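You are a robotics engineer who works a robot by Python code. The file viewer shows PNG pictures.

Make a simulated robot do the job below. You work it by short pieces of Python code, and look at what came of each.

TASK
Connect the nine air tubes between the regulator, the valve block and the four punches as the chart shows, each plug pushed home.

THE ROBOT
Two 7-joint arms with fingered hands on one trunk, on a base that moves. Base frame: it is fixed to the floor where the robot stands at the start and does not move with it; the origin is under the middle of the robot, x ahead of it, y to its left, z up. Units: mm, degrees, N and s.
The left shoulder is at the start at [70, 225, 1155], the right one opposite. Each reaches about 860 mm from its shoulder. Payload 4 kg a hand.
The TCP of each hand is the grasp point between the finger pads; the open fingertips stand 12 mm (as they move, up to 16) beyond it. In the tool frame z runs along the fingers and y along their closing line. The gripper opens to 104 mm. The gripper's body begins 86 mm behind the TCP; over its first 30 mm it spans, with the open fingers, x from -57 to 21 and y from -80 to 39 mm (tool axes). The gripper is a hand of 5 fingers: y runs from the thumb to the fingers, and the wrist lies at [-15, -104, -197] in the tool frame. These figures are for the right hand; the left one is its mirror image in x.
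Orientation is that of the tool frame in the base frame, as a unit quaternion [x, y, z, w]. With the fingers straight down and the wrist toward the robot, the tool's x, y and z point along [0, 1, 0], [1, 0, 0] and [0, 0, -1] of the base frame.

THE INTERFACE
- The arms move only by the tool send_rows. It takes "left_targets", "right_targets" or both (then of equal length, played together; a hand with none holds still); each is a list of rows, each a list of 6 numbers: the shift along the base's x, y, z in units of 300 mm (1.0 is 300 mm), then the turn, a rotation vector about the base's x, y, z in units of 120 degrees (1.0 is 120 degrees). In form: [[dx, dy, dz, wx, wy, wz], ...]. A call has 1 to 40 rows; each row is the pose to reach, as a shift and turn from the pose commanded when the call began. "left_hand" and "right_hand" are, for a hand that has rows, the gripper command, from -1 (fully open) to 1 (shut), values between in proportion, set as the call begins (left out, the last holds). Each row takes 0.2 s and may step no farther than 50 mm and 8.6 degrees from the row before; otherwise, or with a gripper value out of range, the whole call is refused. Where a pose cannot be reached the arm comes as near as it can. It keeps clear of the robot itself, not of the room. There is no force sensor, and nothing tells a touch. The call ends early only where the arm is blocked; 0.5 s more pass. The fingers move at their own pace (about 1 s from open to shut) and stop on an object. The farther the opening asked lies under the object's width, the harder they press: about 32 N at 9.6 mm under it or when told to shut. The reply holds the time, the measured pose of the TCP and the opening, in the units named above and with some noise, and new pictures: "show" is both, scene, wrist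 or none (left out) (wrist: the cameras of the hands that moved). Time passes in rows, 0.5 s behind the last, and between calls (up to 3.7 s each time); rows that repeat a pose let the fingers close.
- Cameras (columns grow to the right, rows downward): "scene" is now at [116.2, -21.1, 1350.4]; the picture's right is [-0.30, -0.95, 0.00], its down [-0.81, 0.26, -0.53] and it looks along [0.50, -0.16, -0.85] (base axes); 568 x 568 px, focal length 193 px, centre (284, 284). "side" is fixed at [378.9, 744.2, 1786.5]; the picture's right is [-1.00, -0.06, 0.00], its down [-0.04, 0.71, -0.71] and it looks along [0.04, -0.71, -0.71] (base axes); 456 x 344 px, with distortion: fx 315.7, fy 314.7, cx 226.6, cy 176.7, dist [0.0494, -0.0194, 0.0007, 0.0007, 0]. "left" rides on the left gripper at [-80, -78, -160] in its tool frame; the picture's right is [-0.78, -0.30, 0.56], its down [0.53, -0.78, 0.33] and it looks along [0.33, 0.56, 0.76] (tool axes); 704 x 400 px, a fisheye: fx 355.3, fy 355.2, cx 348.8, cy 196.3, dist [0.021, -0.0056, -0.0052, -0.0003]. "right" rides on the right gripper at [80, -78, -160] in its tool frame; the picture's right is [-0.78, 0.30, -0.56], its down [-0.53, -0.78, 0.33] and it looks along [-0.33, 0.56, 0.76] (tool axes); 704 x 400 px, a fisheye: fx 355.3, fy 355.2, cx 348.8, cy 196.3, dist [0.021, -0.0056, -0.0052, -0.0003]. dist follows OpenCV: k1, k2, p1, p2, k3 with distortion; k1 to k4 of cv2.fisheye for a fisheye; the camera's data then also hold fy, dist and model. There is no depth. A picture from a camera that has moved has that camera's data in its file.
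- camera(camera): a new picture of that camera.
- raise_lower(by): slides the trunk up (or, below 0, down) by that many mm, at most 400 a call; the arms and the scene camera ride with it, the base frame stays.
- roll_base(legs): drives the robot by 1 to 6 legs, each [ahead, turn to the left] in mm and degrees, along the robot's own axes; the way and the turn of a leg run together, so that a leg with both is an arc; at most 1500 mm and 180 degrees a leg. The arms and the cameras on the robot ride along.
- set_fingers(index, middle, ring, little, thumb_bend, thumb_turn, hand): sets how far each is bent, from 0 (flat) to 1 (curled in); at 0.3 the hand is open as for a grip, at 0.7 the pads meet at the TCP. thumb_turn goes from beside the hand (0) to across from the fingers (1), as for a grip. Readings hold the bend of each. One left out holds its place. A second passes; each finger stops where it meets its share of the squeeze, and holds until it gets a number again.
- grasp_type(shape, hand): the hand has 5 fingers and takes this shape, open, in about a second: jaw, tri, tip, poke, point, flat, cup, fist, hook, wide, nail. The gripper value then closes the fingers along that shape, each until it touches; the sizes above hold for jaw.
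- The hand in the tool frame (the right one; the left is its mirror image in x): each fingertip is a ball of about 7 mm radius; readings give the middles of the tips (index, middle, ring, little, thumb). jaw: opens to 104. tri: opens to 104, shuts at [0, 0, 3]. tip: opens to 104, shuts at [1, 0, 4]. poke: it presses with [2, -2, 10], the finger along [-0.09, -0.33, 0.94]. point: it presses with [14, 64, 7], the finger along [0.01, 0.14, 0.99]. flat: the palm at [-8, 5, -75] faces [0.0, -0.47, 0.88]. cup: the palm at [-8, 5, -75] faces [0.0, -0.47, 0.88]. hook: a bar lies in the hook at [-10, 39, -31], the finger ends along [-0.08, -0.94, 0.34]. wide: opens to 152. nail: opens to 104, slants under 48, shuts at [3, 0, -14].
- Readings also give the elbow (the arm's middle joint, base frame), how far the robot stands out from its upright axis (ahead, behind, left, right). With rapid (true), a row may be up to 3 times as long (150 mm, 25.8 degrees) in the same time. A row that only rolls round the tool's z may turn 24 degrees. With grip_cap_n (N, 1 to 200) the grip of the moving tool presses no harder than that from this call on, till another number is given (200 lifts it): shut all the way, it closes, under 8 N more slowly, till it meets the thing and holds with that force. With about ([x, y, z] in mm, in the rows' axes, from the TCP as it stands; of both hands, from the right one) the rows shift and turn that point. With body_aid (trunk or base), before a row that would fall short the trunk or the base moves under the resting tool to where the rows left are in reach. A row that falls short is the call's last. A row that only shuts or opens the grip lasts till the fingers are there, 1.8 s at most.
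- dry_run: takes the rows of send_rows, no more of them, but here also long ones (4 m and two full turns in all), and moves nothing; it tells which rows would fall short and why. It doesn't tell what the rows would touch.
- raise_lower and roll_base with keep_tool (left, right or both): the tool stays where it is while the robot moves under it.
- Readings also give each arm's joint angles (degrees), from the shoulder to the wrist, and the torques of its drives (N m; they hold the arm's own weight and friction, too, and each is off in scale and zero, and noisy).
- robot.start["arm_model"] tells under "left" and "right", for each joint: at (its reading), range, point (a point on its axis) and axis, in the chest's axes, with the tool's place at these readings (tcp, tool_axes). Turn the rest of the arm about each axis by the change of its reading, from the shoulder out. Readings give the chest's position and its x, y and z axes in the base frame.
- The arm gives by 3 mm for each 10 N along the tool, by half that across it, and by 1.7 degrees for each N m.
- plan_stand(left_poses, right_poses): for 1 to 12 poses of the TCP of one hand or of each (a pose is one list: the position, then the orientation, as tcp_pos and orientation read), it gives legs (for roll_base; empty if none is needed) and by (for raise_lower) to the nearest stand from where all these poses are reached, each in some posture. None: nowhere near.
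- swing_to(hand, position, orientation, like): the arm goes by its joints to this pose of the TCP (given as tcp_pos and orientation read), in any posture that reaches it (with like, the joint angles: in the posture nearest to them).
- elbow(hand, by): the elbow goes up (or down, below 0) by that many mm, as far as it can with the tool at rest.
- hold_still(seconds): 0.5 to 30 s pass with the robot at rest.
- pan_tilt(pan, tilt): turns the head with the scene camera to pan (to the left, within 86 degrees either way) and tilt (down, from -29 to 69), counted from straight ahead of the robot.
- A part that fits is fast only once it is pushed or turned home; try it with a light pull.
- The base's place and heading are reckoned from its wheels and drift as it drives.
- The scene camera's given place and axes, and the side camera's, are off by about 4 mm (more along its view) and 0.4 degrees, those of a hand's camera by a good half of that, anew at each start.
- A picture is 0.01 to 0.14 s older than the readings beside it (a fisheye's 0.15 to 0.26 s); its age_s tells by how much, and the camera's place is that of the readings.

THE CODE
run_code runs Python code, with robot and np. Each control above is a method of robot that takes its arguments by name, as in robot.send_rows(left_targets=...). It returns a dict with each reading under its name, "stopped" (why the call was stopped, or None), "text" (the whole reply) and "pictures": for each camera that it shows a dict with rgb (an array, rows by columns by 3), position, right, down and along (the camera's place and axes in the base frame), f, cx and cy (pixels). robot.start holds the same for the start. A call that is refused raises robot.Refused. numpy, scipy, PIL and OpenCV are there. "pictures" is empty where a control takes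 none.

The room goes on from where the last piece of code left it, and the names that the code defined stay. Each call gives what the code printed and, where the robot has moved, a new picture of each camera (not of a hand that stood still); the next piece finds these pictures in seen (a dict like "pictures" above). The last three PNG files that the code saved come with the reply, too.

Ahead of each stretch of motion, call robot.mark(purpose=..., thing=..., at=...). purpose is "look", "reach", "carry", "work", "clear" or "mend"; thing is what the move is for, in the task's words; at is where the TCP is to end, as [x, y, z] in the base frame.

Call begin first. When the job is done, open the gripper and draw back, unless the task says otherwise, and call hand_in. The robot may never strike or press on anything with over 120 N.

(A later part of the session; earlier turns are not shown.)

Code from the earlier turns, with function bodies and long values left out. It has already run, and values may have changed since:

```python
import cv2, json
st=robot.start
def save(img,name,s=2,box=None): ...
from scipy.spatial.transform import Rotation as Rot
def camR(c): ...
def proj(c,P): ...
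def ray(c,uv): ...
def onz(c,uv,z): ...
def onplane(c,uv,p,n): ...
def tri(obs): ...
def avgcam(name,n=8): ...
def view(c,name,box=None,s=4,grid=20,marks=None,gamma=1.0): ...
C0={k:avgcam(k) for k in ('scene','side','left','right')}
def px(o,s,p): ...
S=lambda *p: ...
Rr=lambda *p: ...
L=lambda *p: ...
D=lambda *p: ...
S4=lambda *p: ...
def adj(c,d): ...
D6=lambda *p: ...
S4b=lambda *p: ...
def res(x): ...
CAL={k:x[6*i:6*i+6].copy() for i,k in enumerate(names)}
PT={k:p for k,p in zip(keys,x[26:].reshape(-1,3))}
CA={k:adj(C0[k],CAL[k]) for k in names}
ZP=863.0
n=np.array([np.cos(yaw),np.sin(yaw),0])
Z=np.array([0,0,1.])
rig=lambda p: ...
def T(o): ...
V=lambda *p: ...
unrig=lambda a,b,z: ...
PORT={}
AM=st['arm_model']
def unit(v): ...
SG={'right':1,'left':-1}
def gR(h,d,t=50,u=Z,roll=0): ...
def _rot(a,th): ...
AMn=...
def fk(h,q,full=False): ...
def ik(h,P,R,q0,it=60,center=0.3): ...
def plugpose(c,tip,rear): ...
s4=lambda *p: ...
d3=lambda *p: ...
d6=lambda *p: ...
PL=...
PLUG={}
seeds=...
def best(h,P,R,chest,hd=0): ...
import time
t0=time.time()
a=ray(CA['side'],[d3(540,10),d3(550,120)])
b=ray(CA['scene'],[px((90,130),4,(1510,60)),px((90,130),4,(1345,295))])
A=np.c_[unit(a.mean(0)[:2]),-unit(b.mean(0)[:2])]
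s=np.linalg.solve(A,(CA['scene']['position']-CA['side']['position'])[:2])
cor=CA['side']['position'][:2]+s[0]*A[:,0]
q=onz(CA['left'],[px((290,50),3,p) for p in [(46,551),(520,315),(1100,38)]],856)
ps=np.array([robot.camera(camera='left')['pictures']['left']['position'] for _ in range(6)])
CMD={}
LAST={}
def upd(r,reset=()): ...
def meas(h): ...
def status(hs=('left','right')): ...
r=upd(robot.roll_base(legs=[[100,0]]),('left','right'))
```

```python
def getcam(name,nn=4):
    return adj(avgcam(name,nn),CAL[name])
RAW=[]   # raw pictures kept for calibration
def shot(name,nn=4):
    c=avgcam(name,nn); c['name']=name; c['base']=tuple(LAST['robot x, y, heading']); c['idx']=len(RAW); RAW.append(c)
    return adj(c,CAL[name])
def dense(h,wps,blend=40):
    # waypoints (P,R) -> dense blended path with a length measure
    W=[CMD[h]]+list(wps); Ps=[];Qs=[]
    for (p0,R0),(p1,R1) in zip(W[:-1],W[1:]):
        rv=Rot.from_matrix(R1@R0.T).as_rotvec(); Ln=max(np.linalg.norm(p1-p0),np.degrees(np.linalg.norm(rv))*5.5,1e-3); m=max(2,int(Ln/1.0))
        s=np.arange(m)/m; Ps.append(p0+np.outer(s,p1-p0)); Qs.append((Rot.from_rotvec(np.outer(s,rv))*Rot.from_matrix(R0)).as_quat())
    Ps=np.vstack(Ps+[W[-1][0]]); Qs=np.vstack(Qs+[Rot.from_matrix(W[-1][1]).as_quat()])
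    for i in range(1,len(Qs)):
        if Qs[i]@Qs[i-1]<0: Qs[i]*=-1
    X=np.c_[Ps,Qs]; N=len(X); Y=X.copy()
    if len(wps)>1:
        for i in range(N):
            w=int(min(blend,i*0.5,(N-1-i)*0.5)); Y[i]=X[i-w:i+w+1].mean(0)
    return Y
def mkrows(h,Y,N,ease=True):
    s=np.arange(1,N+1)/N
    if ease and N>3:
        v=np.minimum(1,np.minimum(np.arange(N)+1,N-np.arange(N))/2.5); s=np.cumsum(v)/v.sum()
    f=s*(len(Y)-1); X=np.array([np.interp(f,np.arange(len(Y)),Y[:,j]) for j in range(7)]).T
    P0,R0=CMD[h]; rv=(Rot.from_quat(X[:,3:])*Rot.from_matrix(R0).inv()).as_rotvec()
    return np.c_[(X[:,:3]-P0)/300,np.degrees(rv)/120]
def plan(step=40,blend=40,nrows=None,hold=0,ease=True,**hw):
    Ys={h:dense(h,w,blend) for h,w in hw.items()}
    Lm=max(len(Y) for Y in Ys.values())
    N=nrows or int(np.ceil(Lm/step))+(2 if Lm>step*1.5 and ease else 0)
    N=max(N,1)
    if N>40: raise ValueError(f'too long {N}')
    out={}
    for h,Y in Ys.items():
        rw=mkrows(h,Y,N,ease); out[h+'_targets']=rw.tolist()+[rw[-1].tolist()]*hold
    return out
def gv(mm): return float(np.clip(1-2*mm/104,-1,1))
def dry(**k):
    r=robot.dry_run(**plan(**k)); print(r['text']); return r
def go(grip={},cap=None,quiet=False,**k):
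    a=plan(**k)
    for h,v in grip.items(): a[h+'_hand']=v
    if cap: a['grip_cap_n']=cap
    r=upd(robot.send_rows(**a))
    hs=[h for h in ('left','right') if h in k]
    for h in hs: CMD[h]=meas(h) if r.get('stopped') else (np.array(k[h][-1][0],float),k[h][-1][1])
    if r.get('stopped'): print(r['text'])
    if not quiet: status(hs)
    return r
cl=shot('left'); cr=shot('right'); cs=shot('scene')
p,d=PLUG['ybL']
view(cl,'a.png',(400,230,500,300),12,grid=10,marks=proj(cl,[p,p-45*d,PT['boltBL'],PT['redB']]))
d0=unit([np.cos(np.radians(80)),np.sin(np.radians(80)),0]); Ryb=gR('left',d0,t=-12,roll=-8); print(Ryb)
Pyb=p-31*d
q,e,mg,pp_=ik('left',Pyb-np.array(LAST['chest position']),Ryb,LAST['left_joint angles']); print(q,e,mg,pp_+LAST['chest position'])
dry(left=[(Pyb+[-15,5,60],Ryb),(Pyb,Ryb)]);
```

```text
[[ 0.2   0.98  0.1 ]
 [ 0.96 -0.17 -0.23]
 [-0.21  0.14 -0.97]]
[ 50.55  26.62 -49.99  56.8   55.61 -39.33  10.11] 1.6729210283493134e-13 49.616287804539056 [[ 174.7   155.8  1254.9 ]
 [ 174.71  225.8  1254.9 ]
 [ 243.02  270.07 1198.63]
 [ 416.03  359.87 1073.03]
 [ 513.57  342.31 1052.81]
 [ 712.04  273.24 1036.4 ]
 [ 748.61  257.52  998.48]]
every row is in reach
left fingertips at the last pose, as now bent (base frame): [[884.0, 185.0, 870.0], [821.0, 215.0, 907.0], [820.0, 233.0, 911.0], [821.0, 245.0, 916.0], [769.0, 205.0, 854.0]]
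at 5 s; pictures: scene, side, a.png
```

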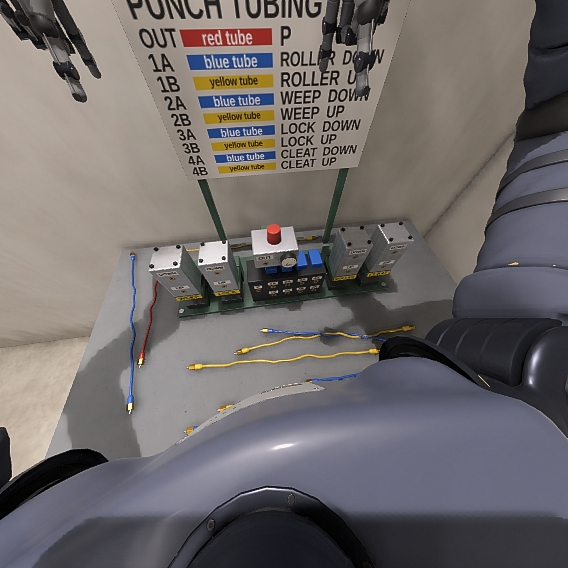

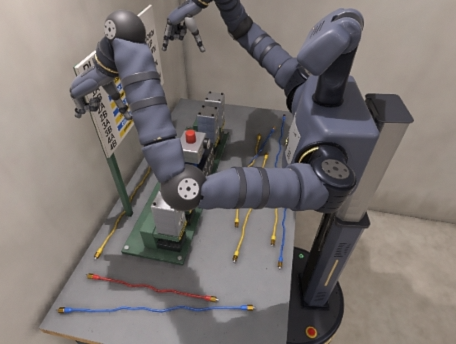

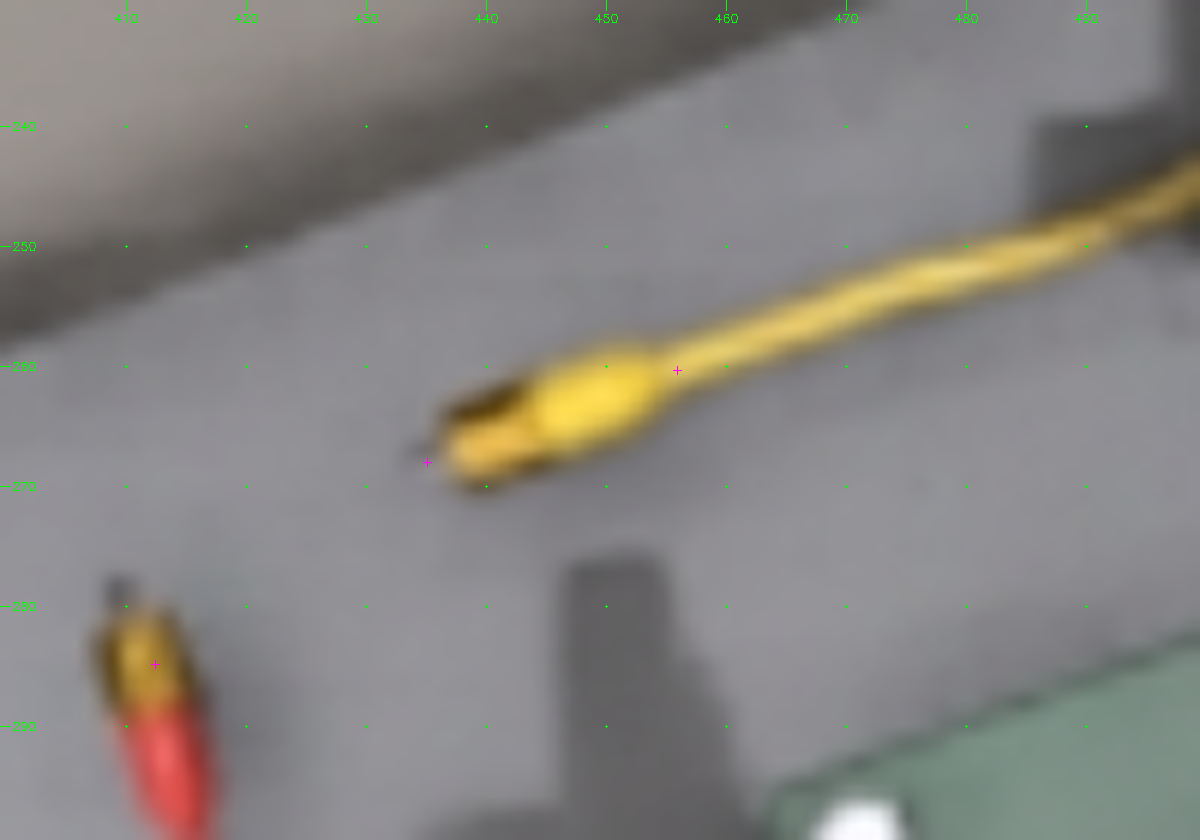

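```python
Ryb=gR('left',d0,t=-12,roll=-5)
go(left=[(Pyb+[-45,25,200],Ryb),(Pyb+[-14,4,45],Ryb)],grip={'left':gv(34)},step=40)
print(LAST['left_fingertips'],LAST['left_bend'])
cl=shot('left')
P,R=meas('left'); tips=P+np.array(LAST['left_fingertips'])@R.T
view(cl,'a.png',(260,140,500,340),5,marks=proj(cl,[p,p-45*d,*tips[[0,4]]]))
```

```text
left tcp [813.  198.8 910.1] gap 32.2 q [ 54.  32. -53.  66.  56. -47.  18.] el [ 415.  385. 1096.] err(rig) [-3.1 -1.6  2.1] rot [-0.1 -0.2  0. ]
t 8.8 base [100.1, 1.2, 0.1] chest [101.9, 0.5, 1253.6]
[[-0.1, 23.5, 4.0], [9.4, -3.2, -47.1], [24.6, -7.6, -55.1], [36.8, -7.7, -61.8], [-0.3, -25.4, 2.6]] [0.57, 0.93, 0.95, 0.96, 0.58, 1.0]
at 9 s; pictures: scene, left, side, a.png
```

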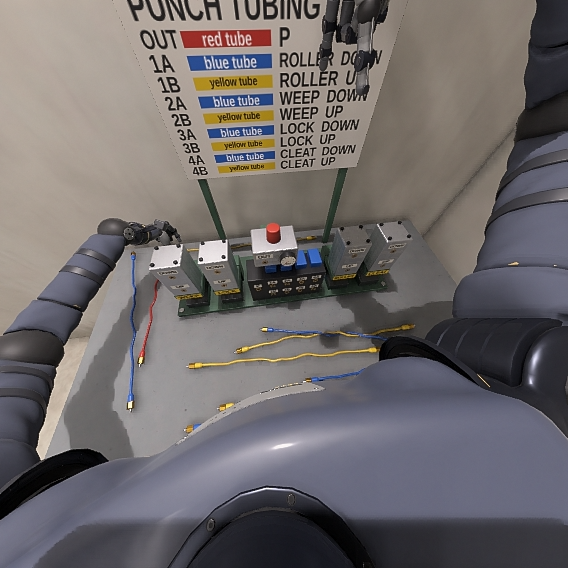

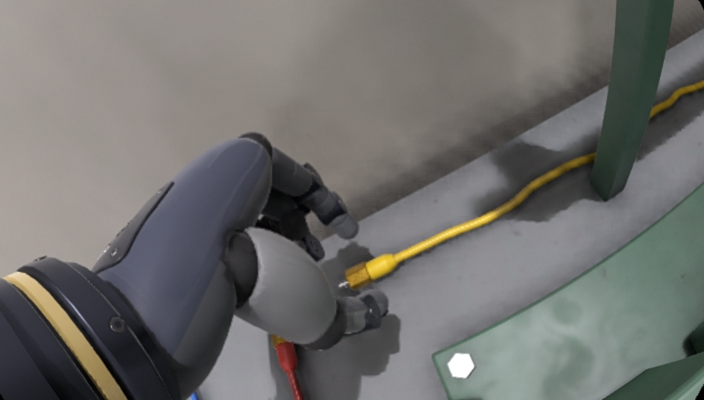

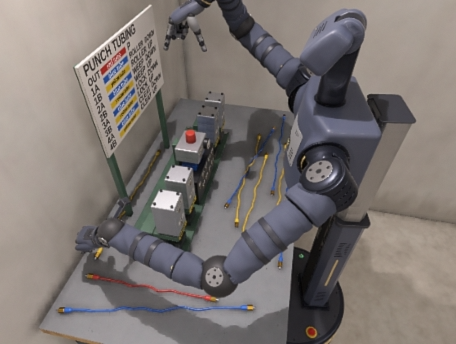

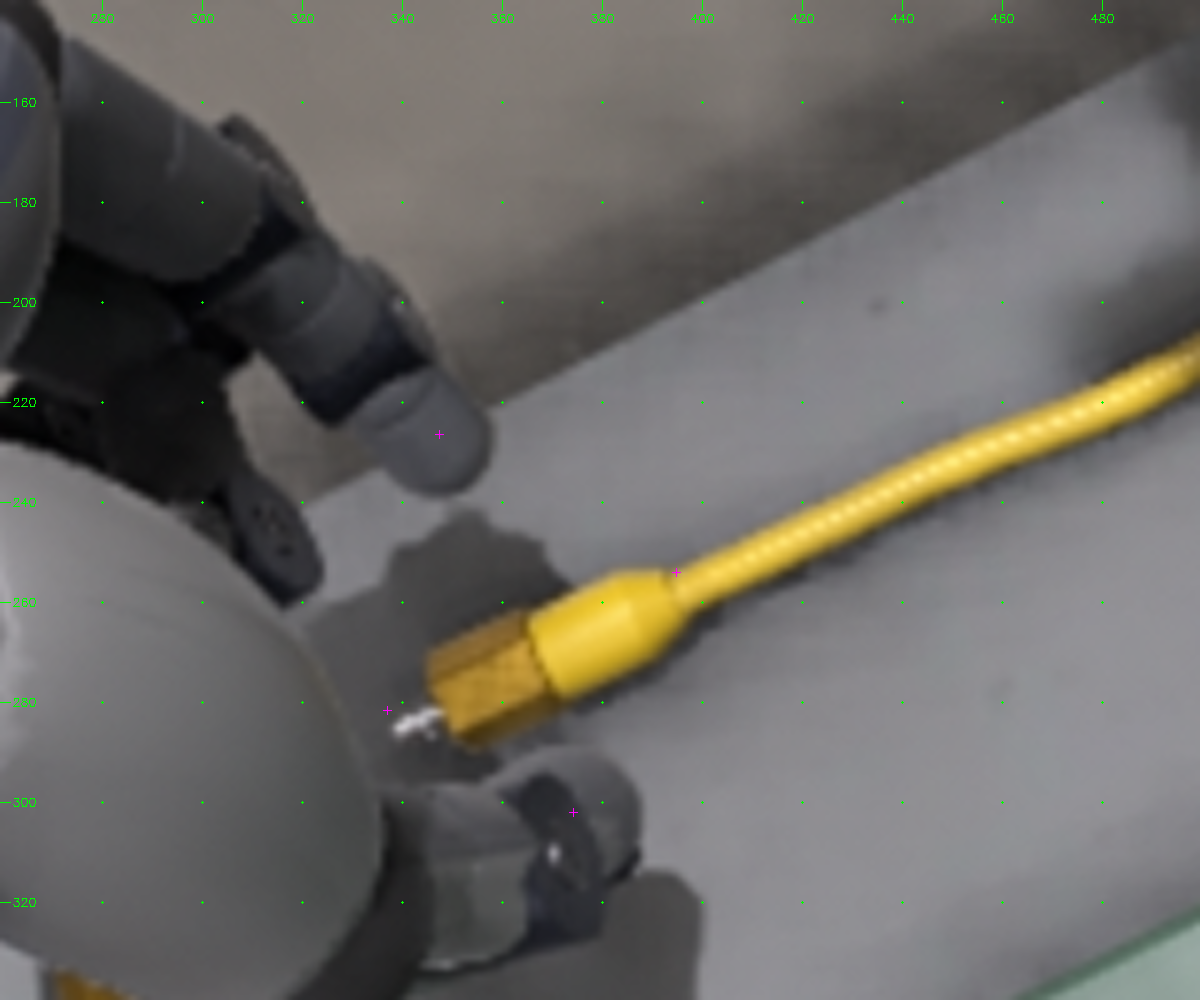

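```python
def sync(*hs):
    for h in hs: CMD[h]=meas(h)
sync('left')
f=lambda *p:px((260,140),5,p)
q=onz(cl,[f(395,729),f(543,655),f(680,595),f(850,512)],ZP); print(q,np.linalg.norm(q-q[0],axis=1))
d=unit(q[0]-q[2]); print(np.degrees(np.arctan2(d[1],d[0])), q[0]-p)
PIN=np.array([0,-0.5,3.5])
R=gR('left',d,t=-12,roll=-4); g=q[1]-7*d; g[2]=865
go(left=[(g-R@PIN+[0,0,18],R),(g-R@PIN,R)],step=14)
print(LAST['left_fingertips'],LAST['left_joint torques'])
cl=shot('left'); view(cl,'a.png',(260,140,500,340),5)
```

```text
[[832.23 226.59 863.  ]
 [828.93 203.35 863.  ]
 [824.64 183.25 863.  ]
 [820.17 158.4  863.  ]] [ 0.   23.48 44.   69.25]
80.06792315036505 [-3.31  0.17  0.  ]
left tcp [829.7 198.  868.1] gap 32.2 q [ 55.  26. -53.  53.  60. -43.  10.] el [ 428.  356. 1090.] err(rig) [ 1.4  1.1 -0.4] rot [0.2 0.2 0. ]
t 10.3 base [100.1, 1.2, 0.1] chest [101.8, 0.6, 1253.6]
[[-0.1, 23.5, 4.0], [9.4, -3.2, -47.1], [24.6, -7.6, -55.1], [36.8, -7.7, -61.8], [-0.3, -25.4, 2.6]] [16.95, 2.63, 5.94, 5.06, 0.04, 0.8, 0.11]
at 10 s; pictures: scene, left, side, a.png
```

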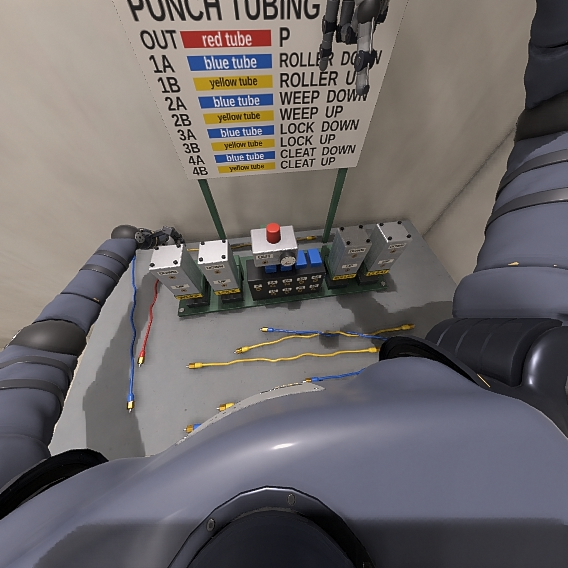

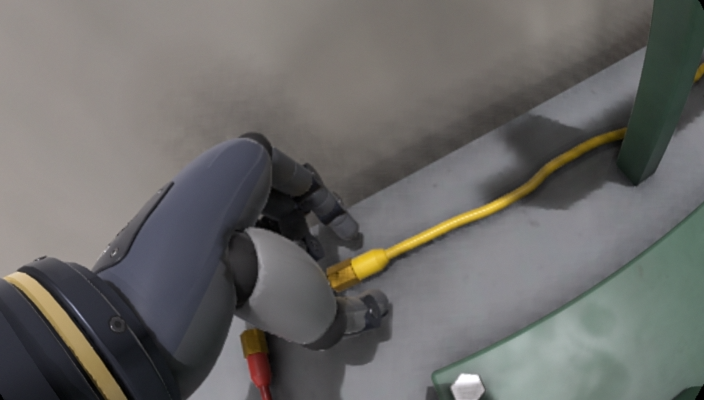

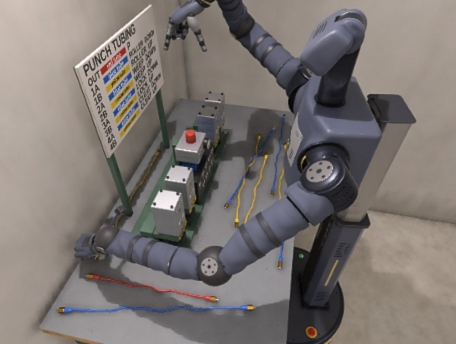

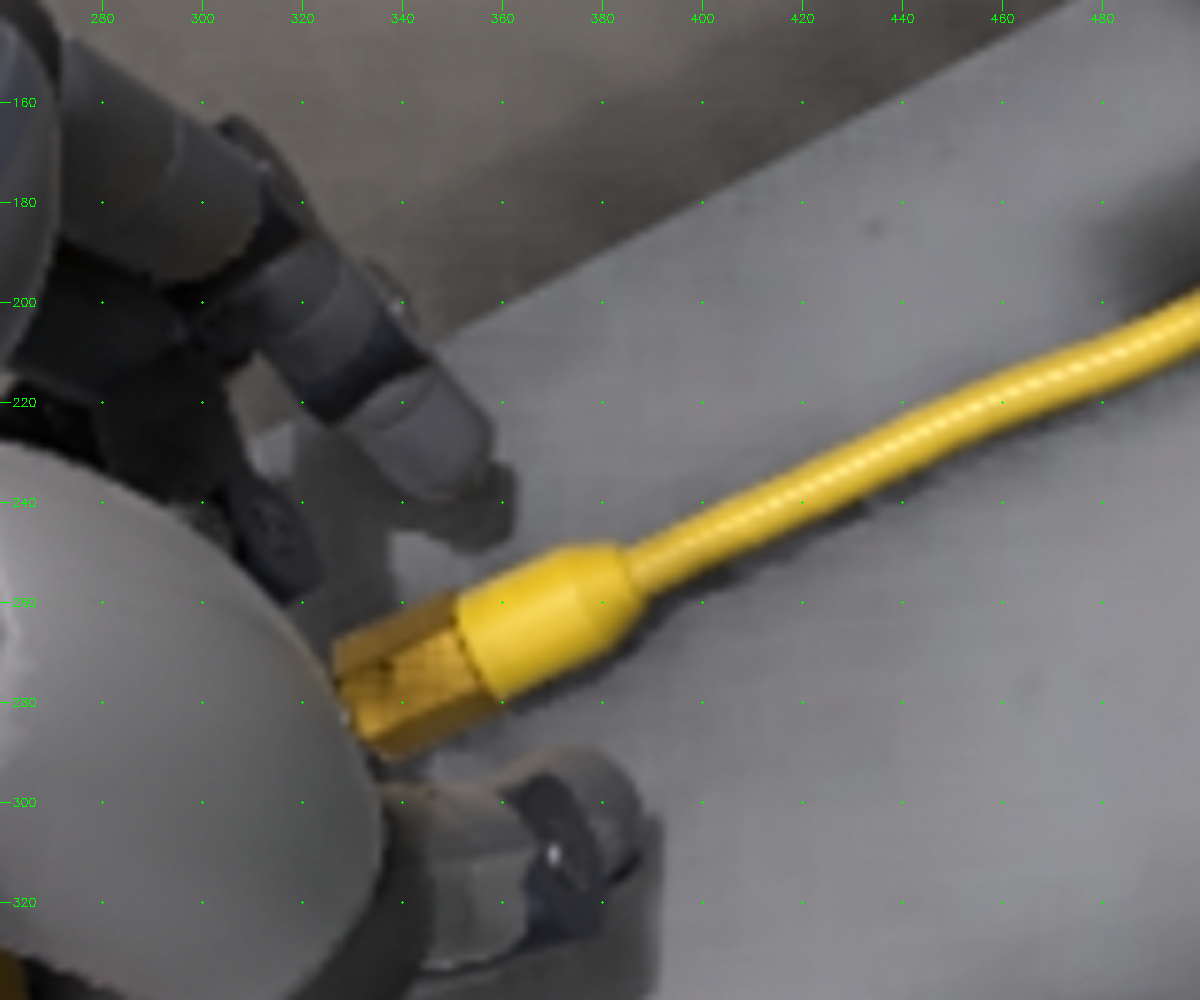

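```python
P,R=CMD['left']
go(left=[(P+[0,0,-1.5],R)],grip={'left':1.0},nrows=1,hold=2)
print(LAST['left_fingertips'],LAST['left_bend'],LAST['left_joint torques'])
cl=shot('left'); view(cl,'a.png',(300,200,420,320),8)
```

```text
left tcp [829.  197.9 867.7] gap 3.4 q [ 55.  26. -53.  53.  60. -43.   9.] el [ 429.  352. 1088.] err(rig) [0.8 0.9 0.7] rot [0.1 0.2 0.1]
t 11.4 base [100.1, 1.2, 0.1] chest [101.7, 0.5, 1253.6]
[[-0.9, 9.9, 5.2], [9.4, -3.2, -47.1], [24.6, -7.6, -55.1], [36.8, -7.7, -61.8], [0.2, -12.4, 3.8]] [0.65, 0.93, 0.95, 0.96, 0.67, 1.0] [16.83, 2.94, 6.19, 5.08, 0.09, 0.4, 0.21]
at 12 s; pictures: scene, left, side, a.png
```

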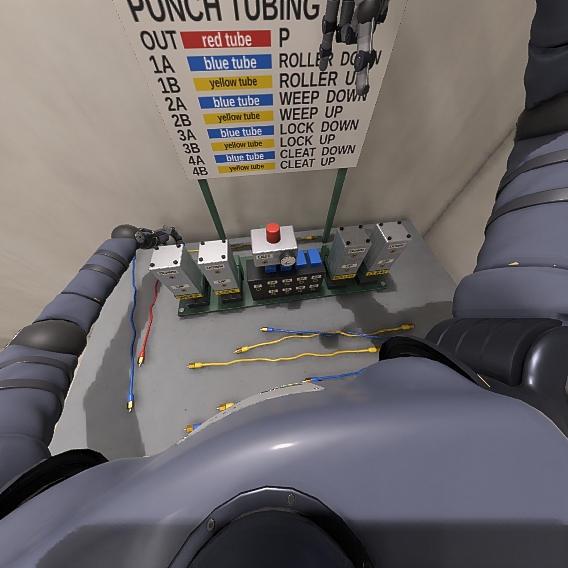

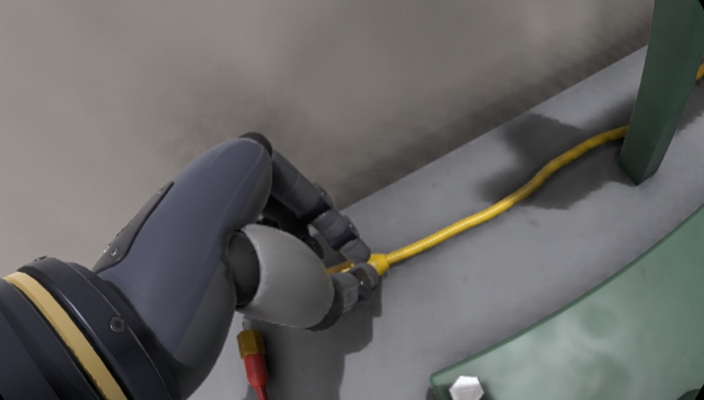

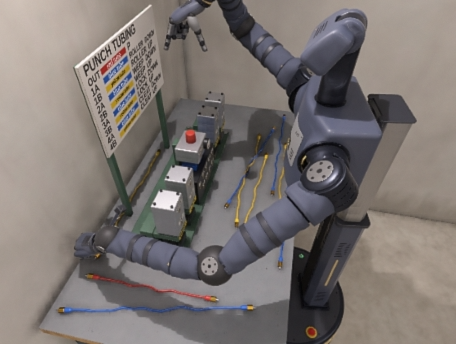

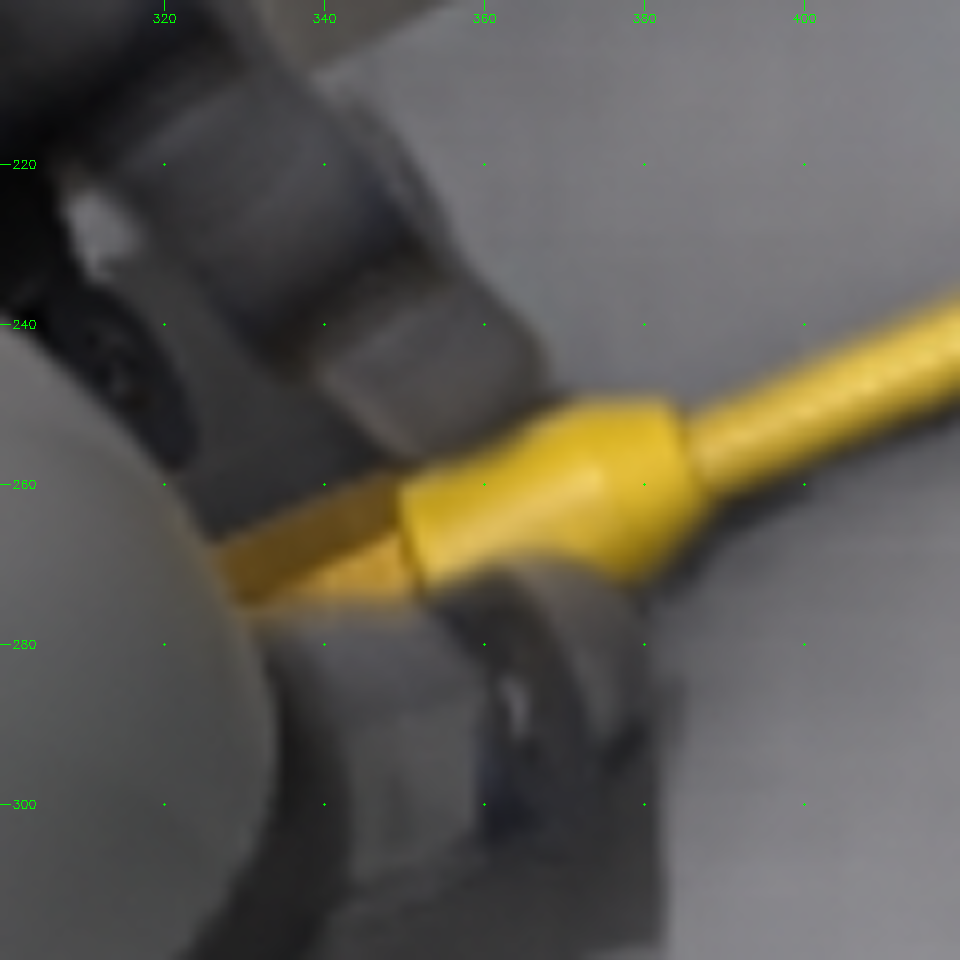

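```python
print([(c['idx'],c['name']) for c in RAW])
A=lambda i:adj(RAW[i],CAL[RAW[i]['name']])
f=lambda *p:px((260,140),5,p); f0=lambda *p:px((400,230),12,p)
for nm,o in {'boundary':[(A(0),f0(535,425)),(A(3),f(543,655)),(A(4),f(480,645))],'bootend':[(A(0),f0(665,377)),(A(3),f(680,595)),(A(4),f(637,572))],
 'bolt':[(A(0),(471.5,300)),(A(3),(460.5,366)),(A(4),(468,387))]}.items():
    print(nm,tri(o), tri(o[1:])[0])
view(A(0),'a.png',(440,220,560,320),8); view(A(3),'b.png',(420,140,660,400),4); view(A(4),'c.png',(420,140,680,400),4)
```

```text
[(0, 'left'), (1, 'right'), (2, 'scene'), (3, 'left'), (4, 'left'), (5, 'left')]
boundary (array([832.95, 205.27, 855.97]), [array([ 1.8, -0.4]), array([-1.1,  0.5]), array([-4.8,  1.1])]) [861.37 212.77 802.72]
bootend (array([828.81, 183.96, 856.06]), [array([1.1, 0.1]), array([-0.7, -0.3]), array([-2.8,  0.4])]) [859.68 187.4  796.13]
bolt (array([740.19, 183.01, 883.73]), [array([0.4, 0. ]), array([ 0.3, -2.9]), array([-2.3,  3.9])]) [742.71 185.06 854.4 ]
at 12 s; pictures: a.png, b.png, c.png
```

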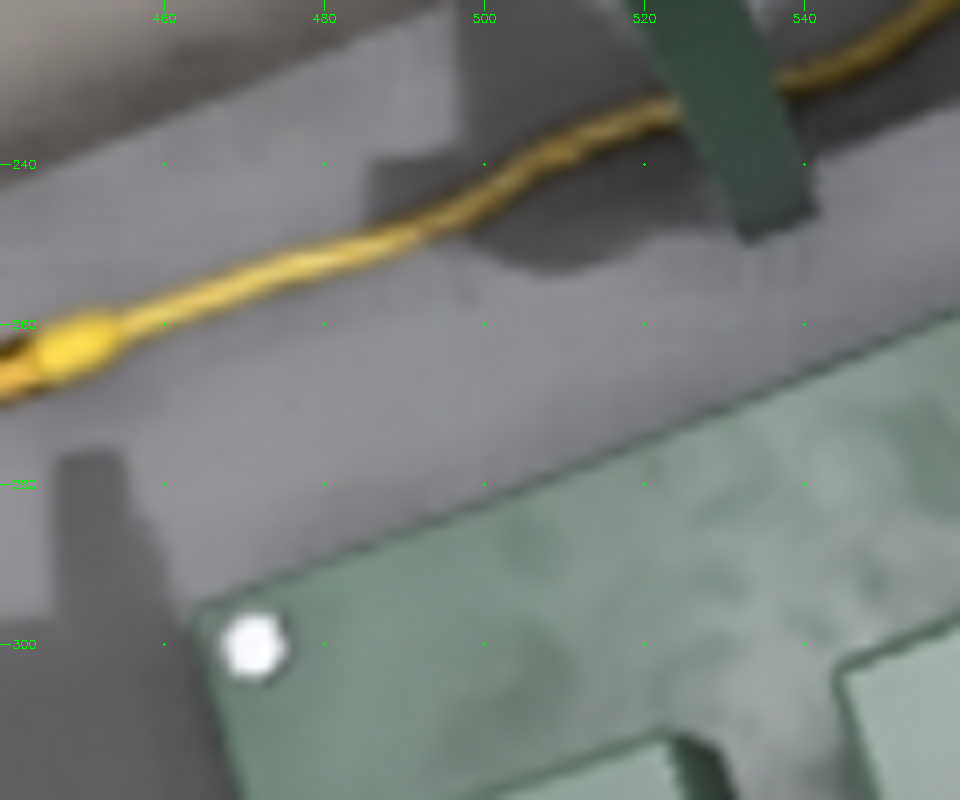

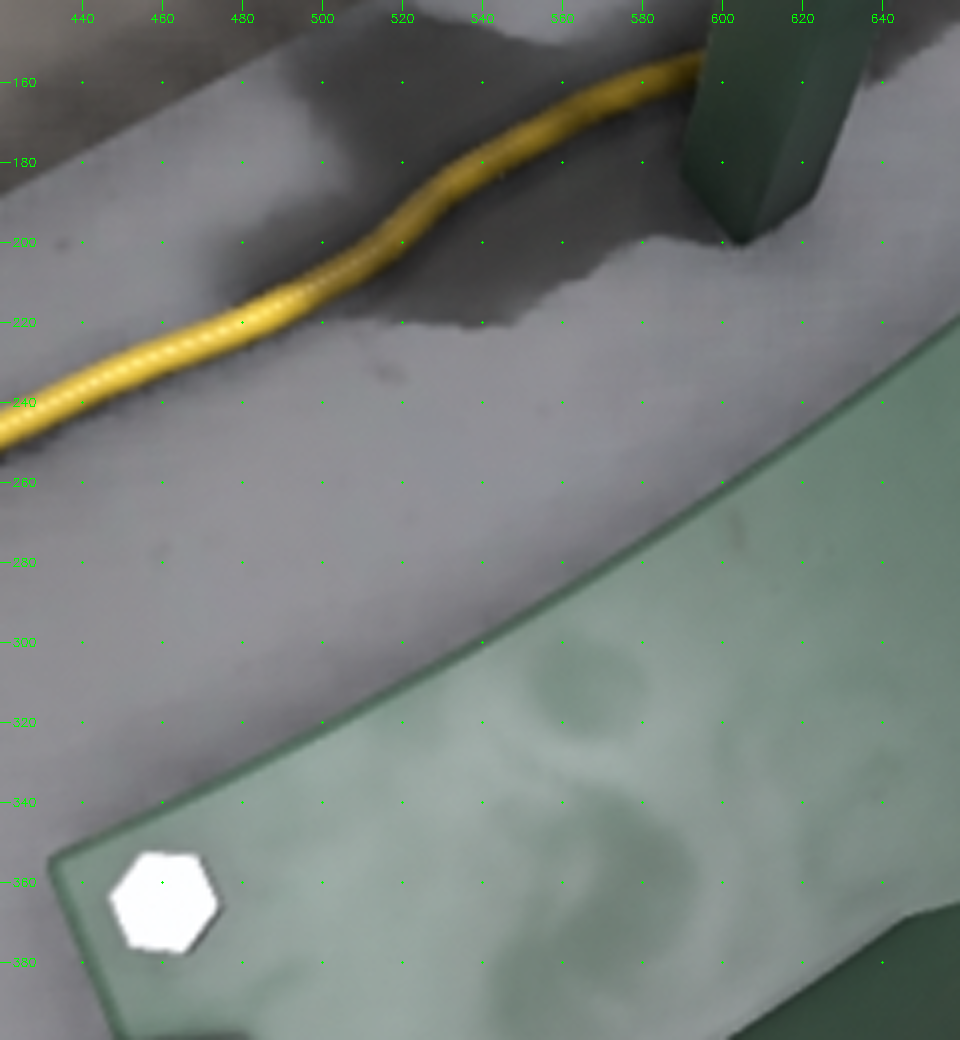

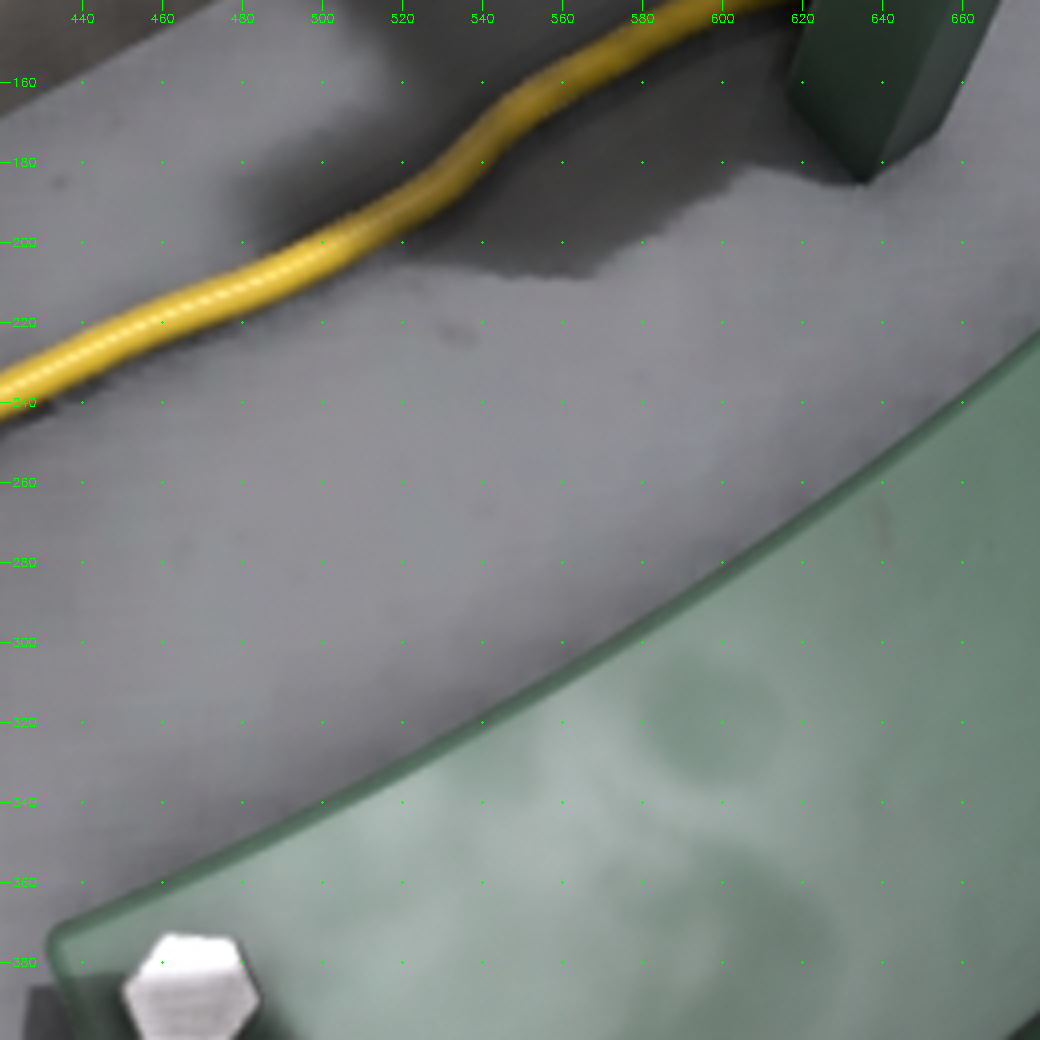

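```python
c=avgcam('left',4)
print(c['position'],RAW[5]['position'],seen['left']['position'],c['age_s'],RAW[5]['age_s'])
def shift(a,b,box):
    x0,y0,x1,y1=box; g=lambda c:cv2.cvtColor(c['rgb'],cv2.COLOR_RGB2GRAY)[y0:y1,x0:x1].astype(np.float32)
    return cv2.phaseCorrelate(g(a),g(b),cv2.createHanningWindow((x1-x0,y1-y0),cv2.CV_32F))
print(shift(c,RAW[5],(480,100,680,260)),shift(c,seen['left'],(480,100,680,260)),shift(RAW[4],RAW[5],(480,100,680,260)),RAW[4]['position'])
r=robot.camera(camera='left'); print(r['text'],r['taken'])
view(c,'a.png',(300,200,420,320),8)
```

```text
[ 733.3  168.2 1035.9] [ 734.08  167.28 1036.8 ] [ 732.8  165.2 1038.8] 0.216 0.224
((-0.6891590689767071, 0.6974873584590853), 0.6183806166648865) ((-1.3082505851758128, 3.916140295748974), 0.5357032043933868) ((1.9880083124339194, -3.8577414261377783), 0.64187868475914) [ 734.2  167.5 1036.6]
taken
at 13 s; pictures: a.png
```

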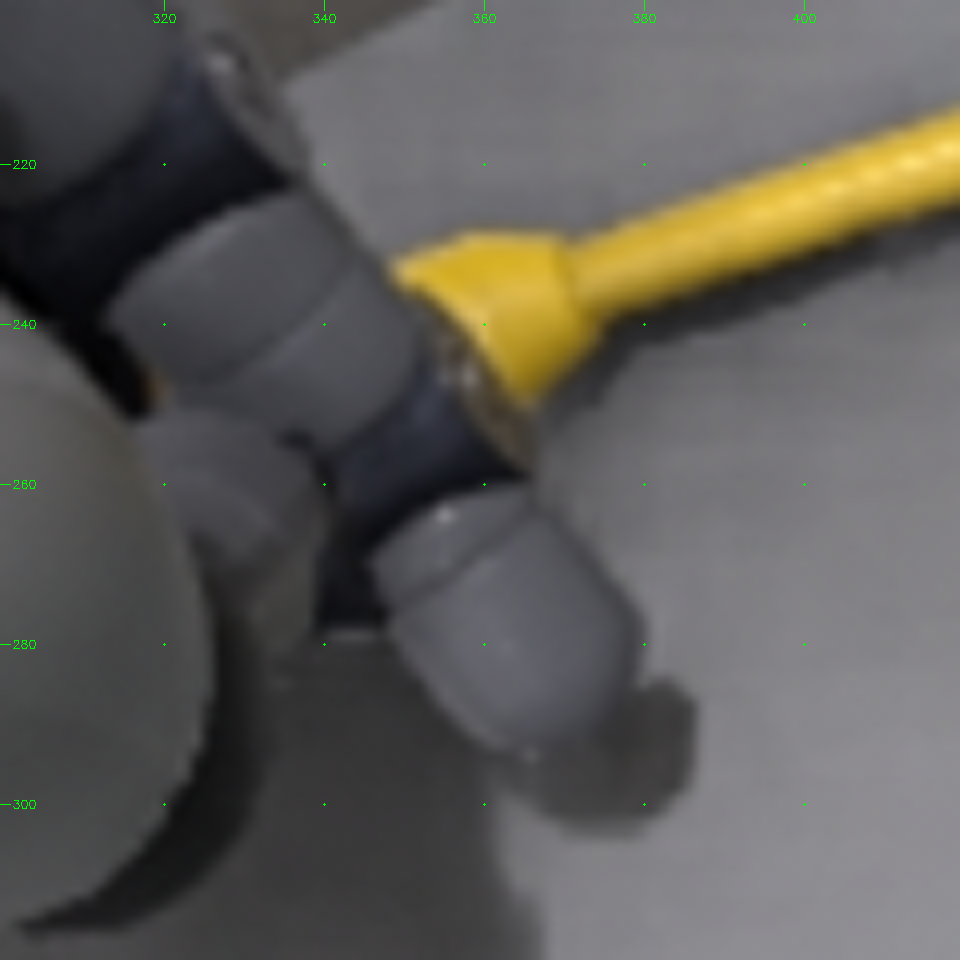

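```python
def tcp_from_cam(c):
    h=c['name']; s=SG[h]
    Rc=np.array([[-0.777,0.2956*s,-0.5558*s],[-0.5342*s,-0.7768,0.3337],[-0.333*s,0.5562,0.7615]])
    return Rc
# camera mount from the start data
MOUNT={}
for h in ('left','right'):
    c=st['pictures'][h]; P=np.array(st[h+'_tcp_pos']); R=Rot.from_quat(st[h+'_orientation']).as_matrix()
    MOUNT[h]=((c['position']-P)@R,camR(c)@R); print(MOUNT[h])
def tool_of(c,h):
    R=camR(c).T@MOUNT[h][1]; return c['position']-R@MOUNT[h][0],R
print(tool_of(c,'left')[0],CMD['left'][0])
r=robot.dry_run(left_targets=[[0]*6]); print(r['text'])
view(c,'a.png',(150,100,560,400),3)
view(avgcam('side'),'b.png',(60,210,140,290),10)
```

```text
(array([ -80.4,  -77.2, -161. ]), array([[-0.78, -0.3 ,  0.56],
       [ 0.53, -0.78,  0.33],
       [ 0.33,  0.56,  0.76]]))
(array([  80.4,  -79.3, -161.1]), array([[-0.78,  0.3 , -0.56],
       [-0.53, -0.78,  0.33],
       [-0.33,  0.56,  0.76]]))
[ 461.11 -224.17 1279.05] [828.1  197.12 866.95]
every row is in reach
left fingertips at the last pose, as now bent (base frame): [[813.0, 197.0, 871.0], [828.0, 218.0, 916.0], [824.0, 235.0, 922.0], [826.0, 248.0, 924.0], [839.0, 202.0, 870.0]]
at 13 s; pictures: scene, left, side, a.png, b.png
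```

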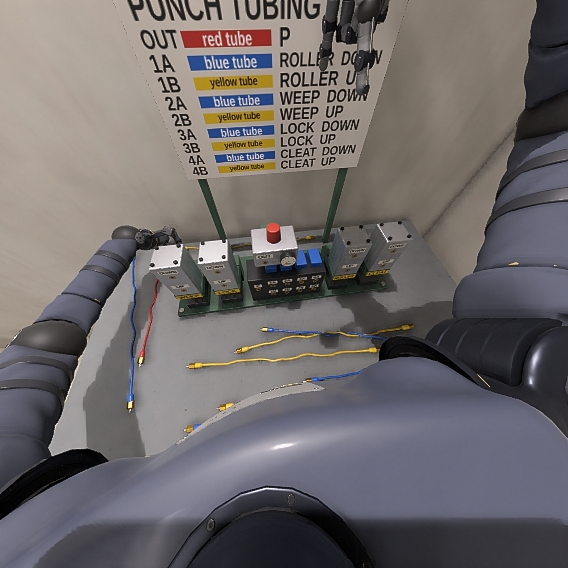

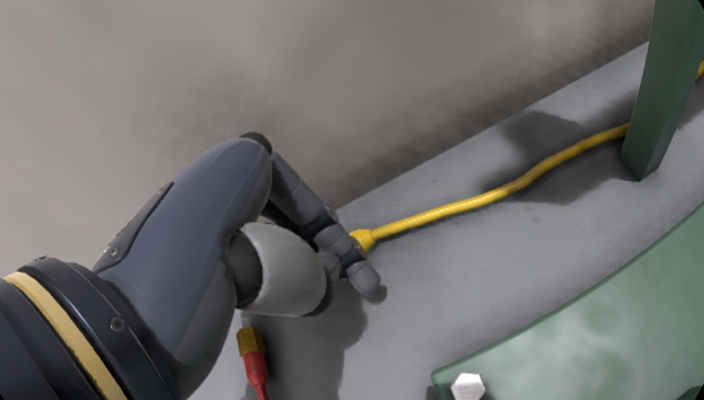

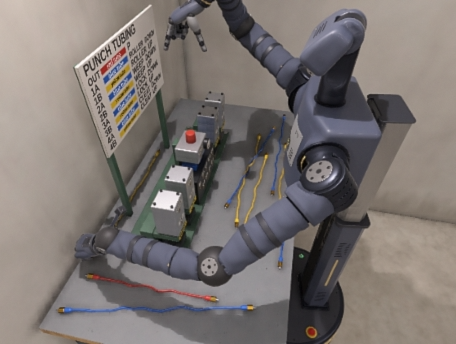

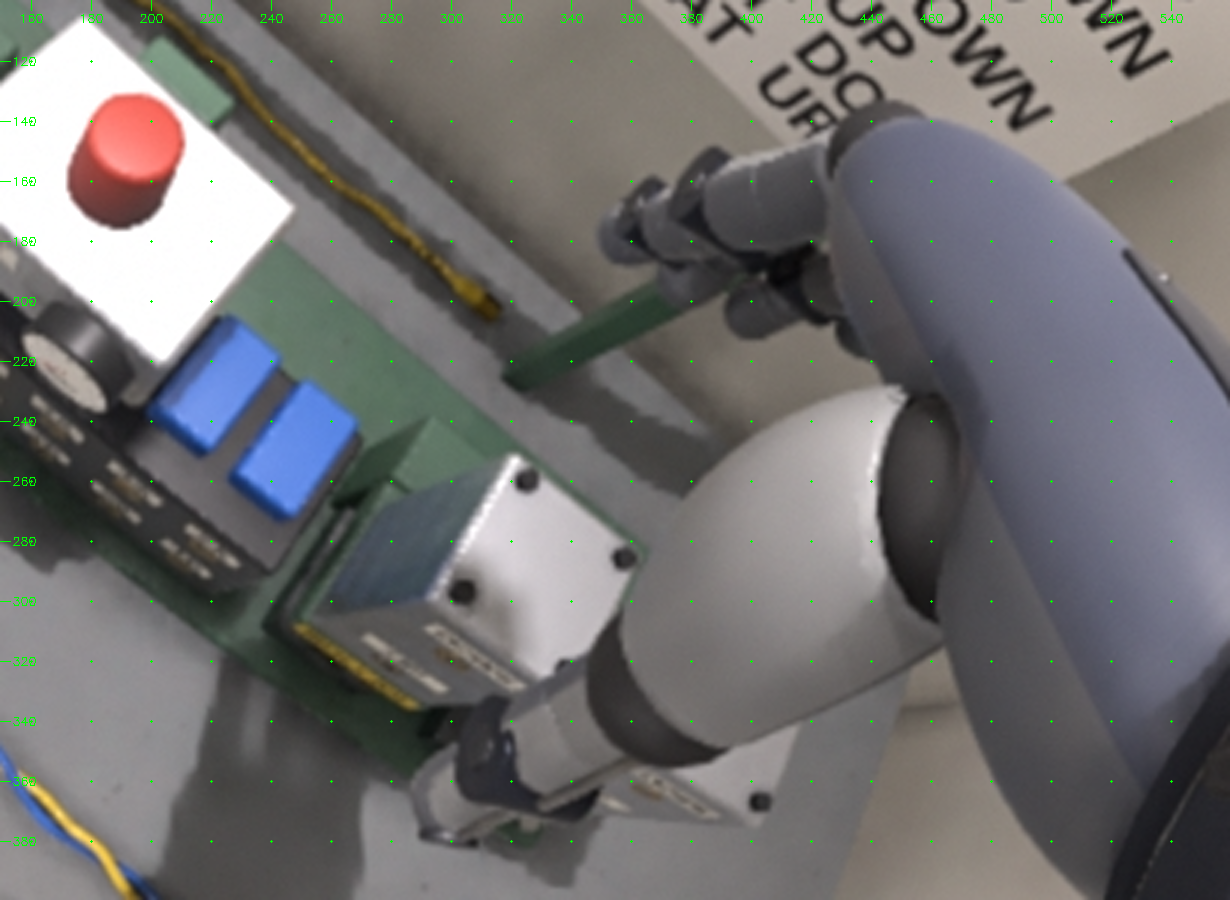

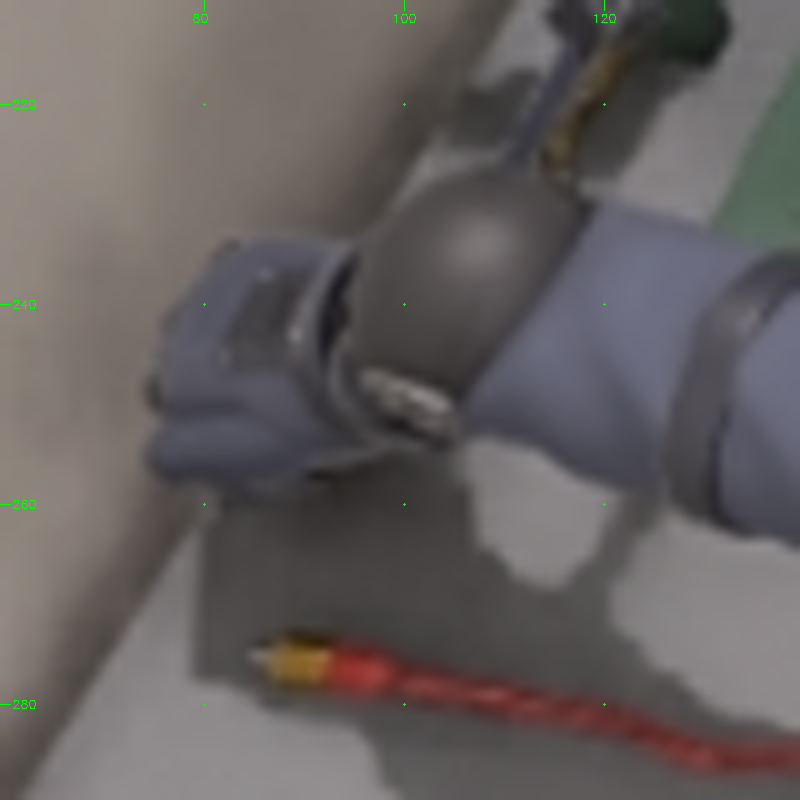

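```python
robot.mark(purpose='mend',thing='yellow tube behind the rig',at=[838,196,866])
def shot(name,nn=4,settle=True):
    if settle:
        prev=None
        for i in range(10):
            c=robot.camera(camera=name)['pictures'][name]
            if prev is not None and i>=2 and np.linalg.norm(c['position']-prev)<0.15: break
            prev=c['position']
    c=avgcam(name,nn); c['name']=name; c['base']=tuple(LAST['robot x, y, heading']); c['idx']=len(RAW); RAW.append(c)
    o=adj(c,CAL[name]); return o
ca=shot('left')
P,R=CMD['left']
go(left=[(P+[0,0,18],R)],nrows=2)
go(left=[(P+[0,0,30],R)],grip={'left':gv(34)},nrows=3,hold=1)
print(LAST['left_fingertips'])
cb=shot('left'); print(tool_of(RAW[-1],'left')[0],ca['idx'],cb['idx'])
view(cb,'a.png',(260,140,500,340),5)
```

```text
left tcp [829.1 197.5 883.4] gap 2.4 q [ 56.  27. -53.  55.  59. -45.  11.] el [ 426.  356. 1094.] err(rig) [ 0.9  0.5 -1.6] rot [0.2 0.2 0. ]
t 14.1 base [100.1, 1.2, 0.1] chest [101.9, 0.5, 1253.6]
left tcp [829.9 197.3 895.8] gap 34.7 q [ 57.  28. -55.  57.  60. -46.  13.] el [ 430.  367. 1100.] err(rig) [ 1.7  0.5 -1.2] rot [0.1 0.2 0.1]
t 15.3 base [100.1, 1.2, 0.1] chest [101.7, 0.6, 1253.1]
[[0.0, 24.1, 4.0], [9.0, -3.4, -47.3], [25.2, -7.3, -56.1], [36.3, -7.8, -62.6], [0.1, -24.9, 3.1]]
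[830.   196.11 895.89] 6 7
at 15 s; pictures: scene, left, side, a.png
```

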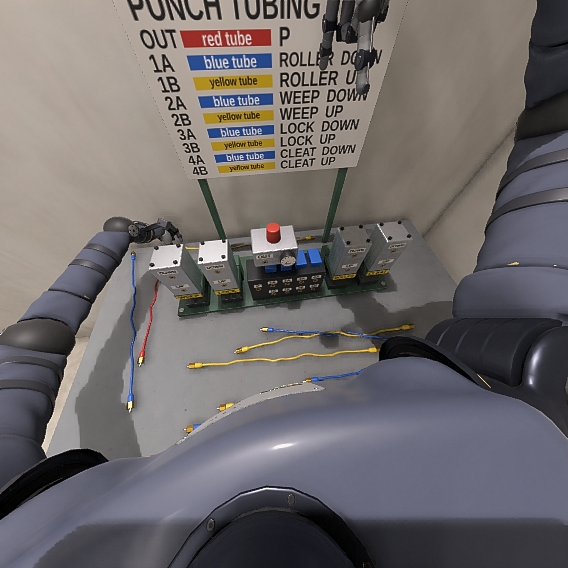

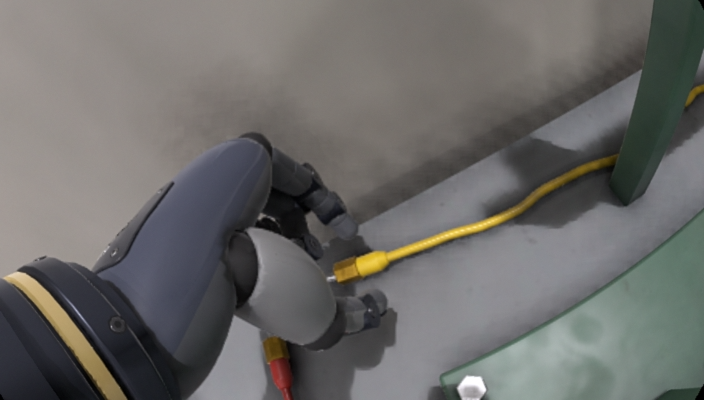

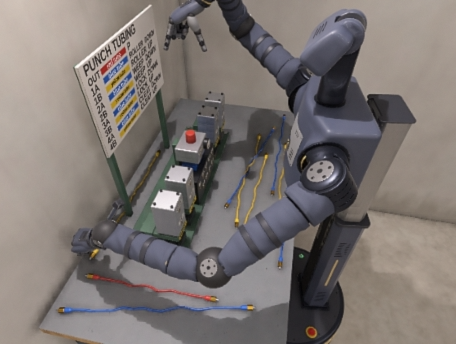

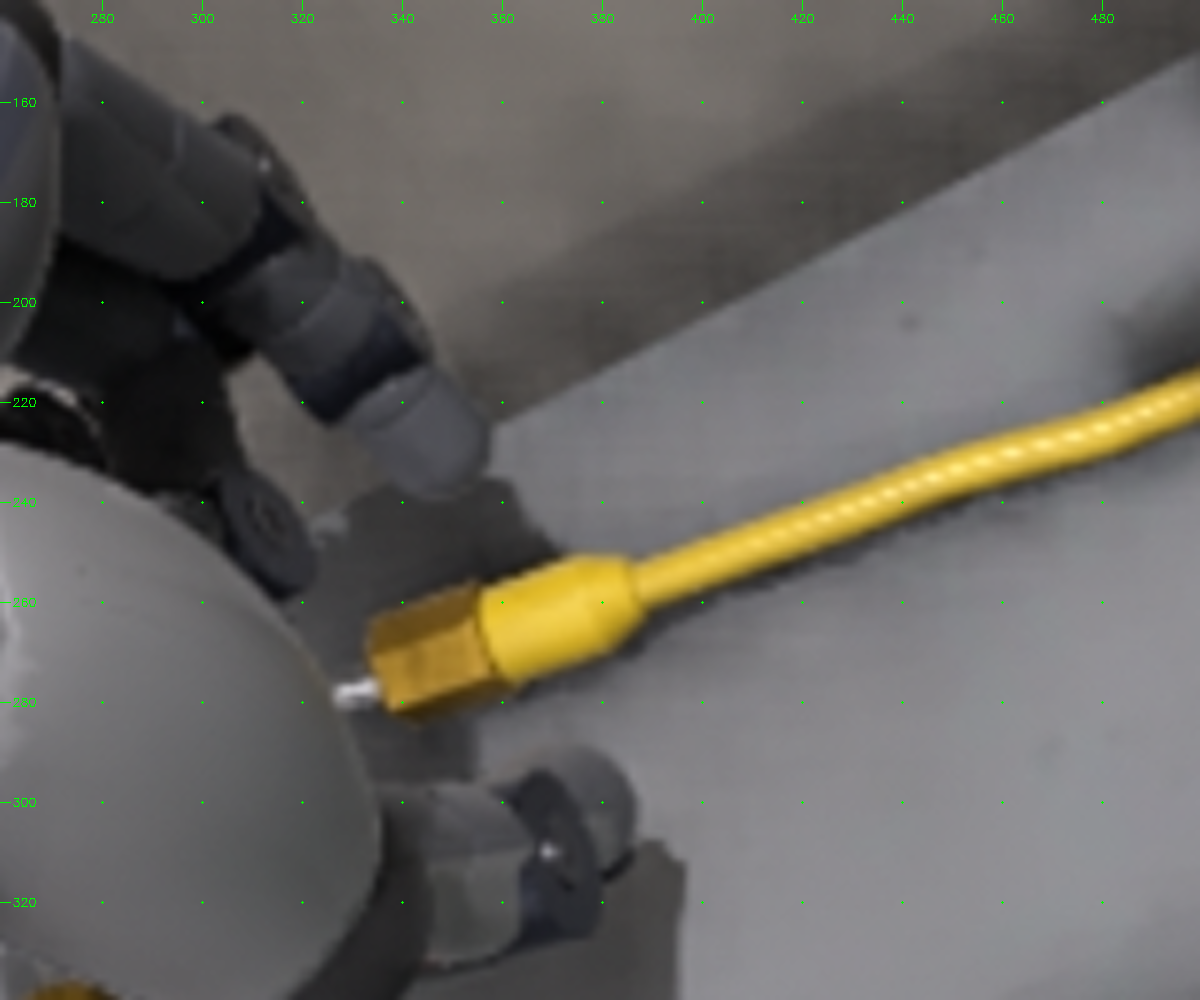

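```python
view(A(6),'a.png',(600,140,680,210),10,gamma=.7); view(A(7),'b.png',(590,160,670,230),10,gamma=.7); view(C0['left'],'c.png',(480,160,530,200),14,grid=10,gamma=.7)
```

```text
at 15 s; pictures: a.png, b.png, c.png
```

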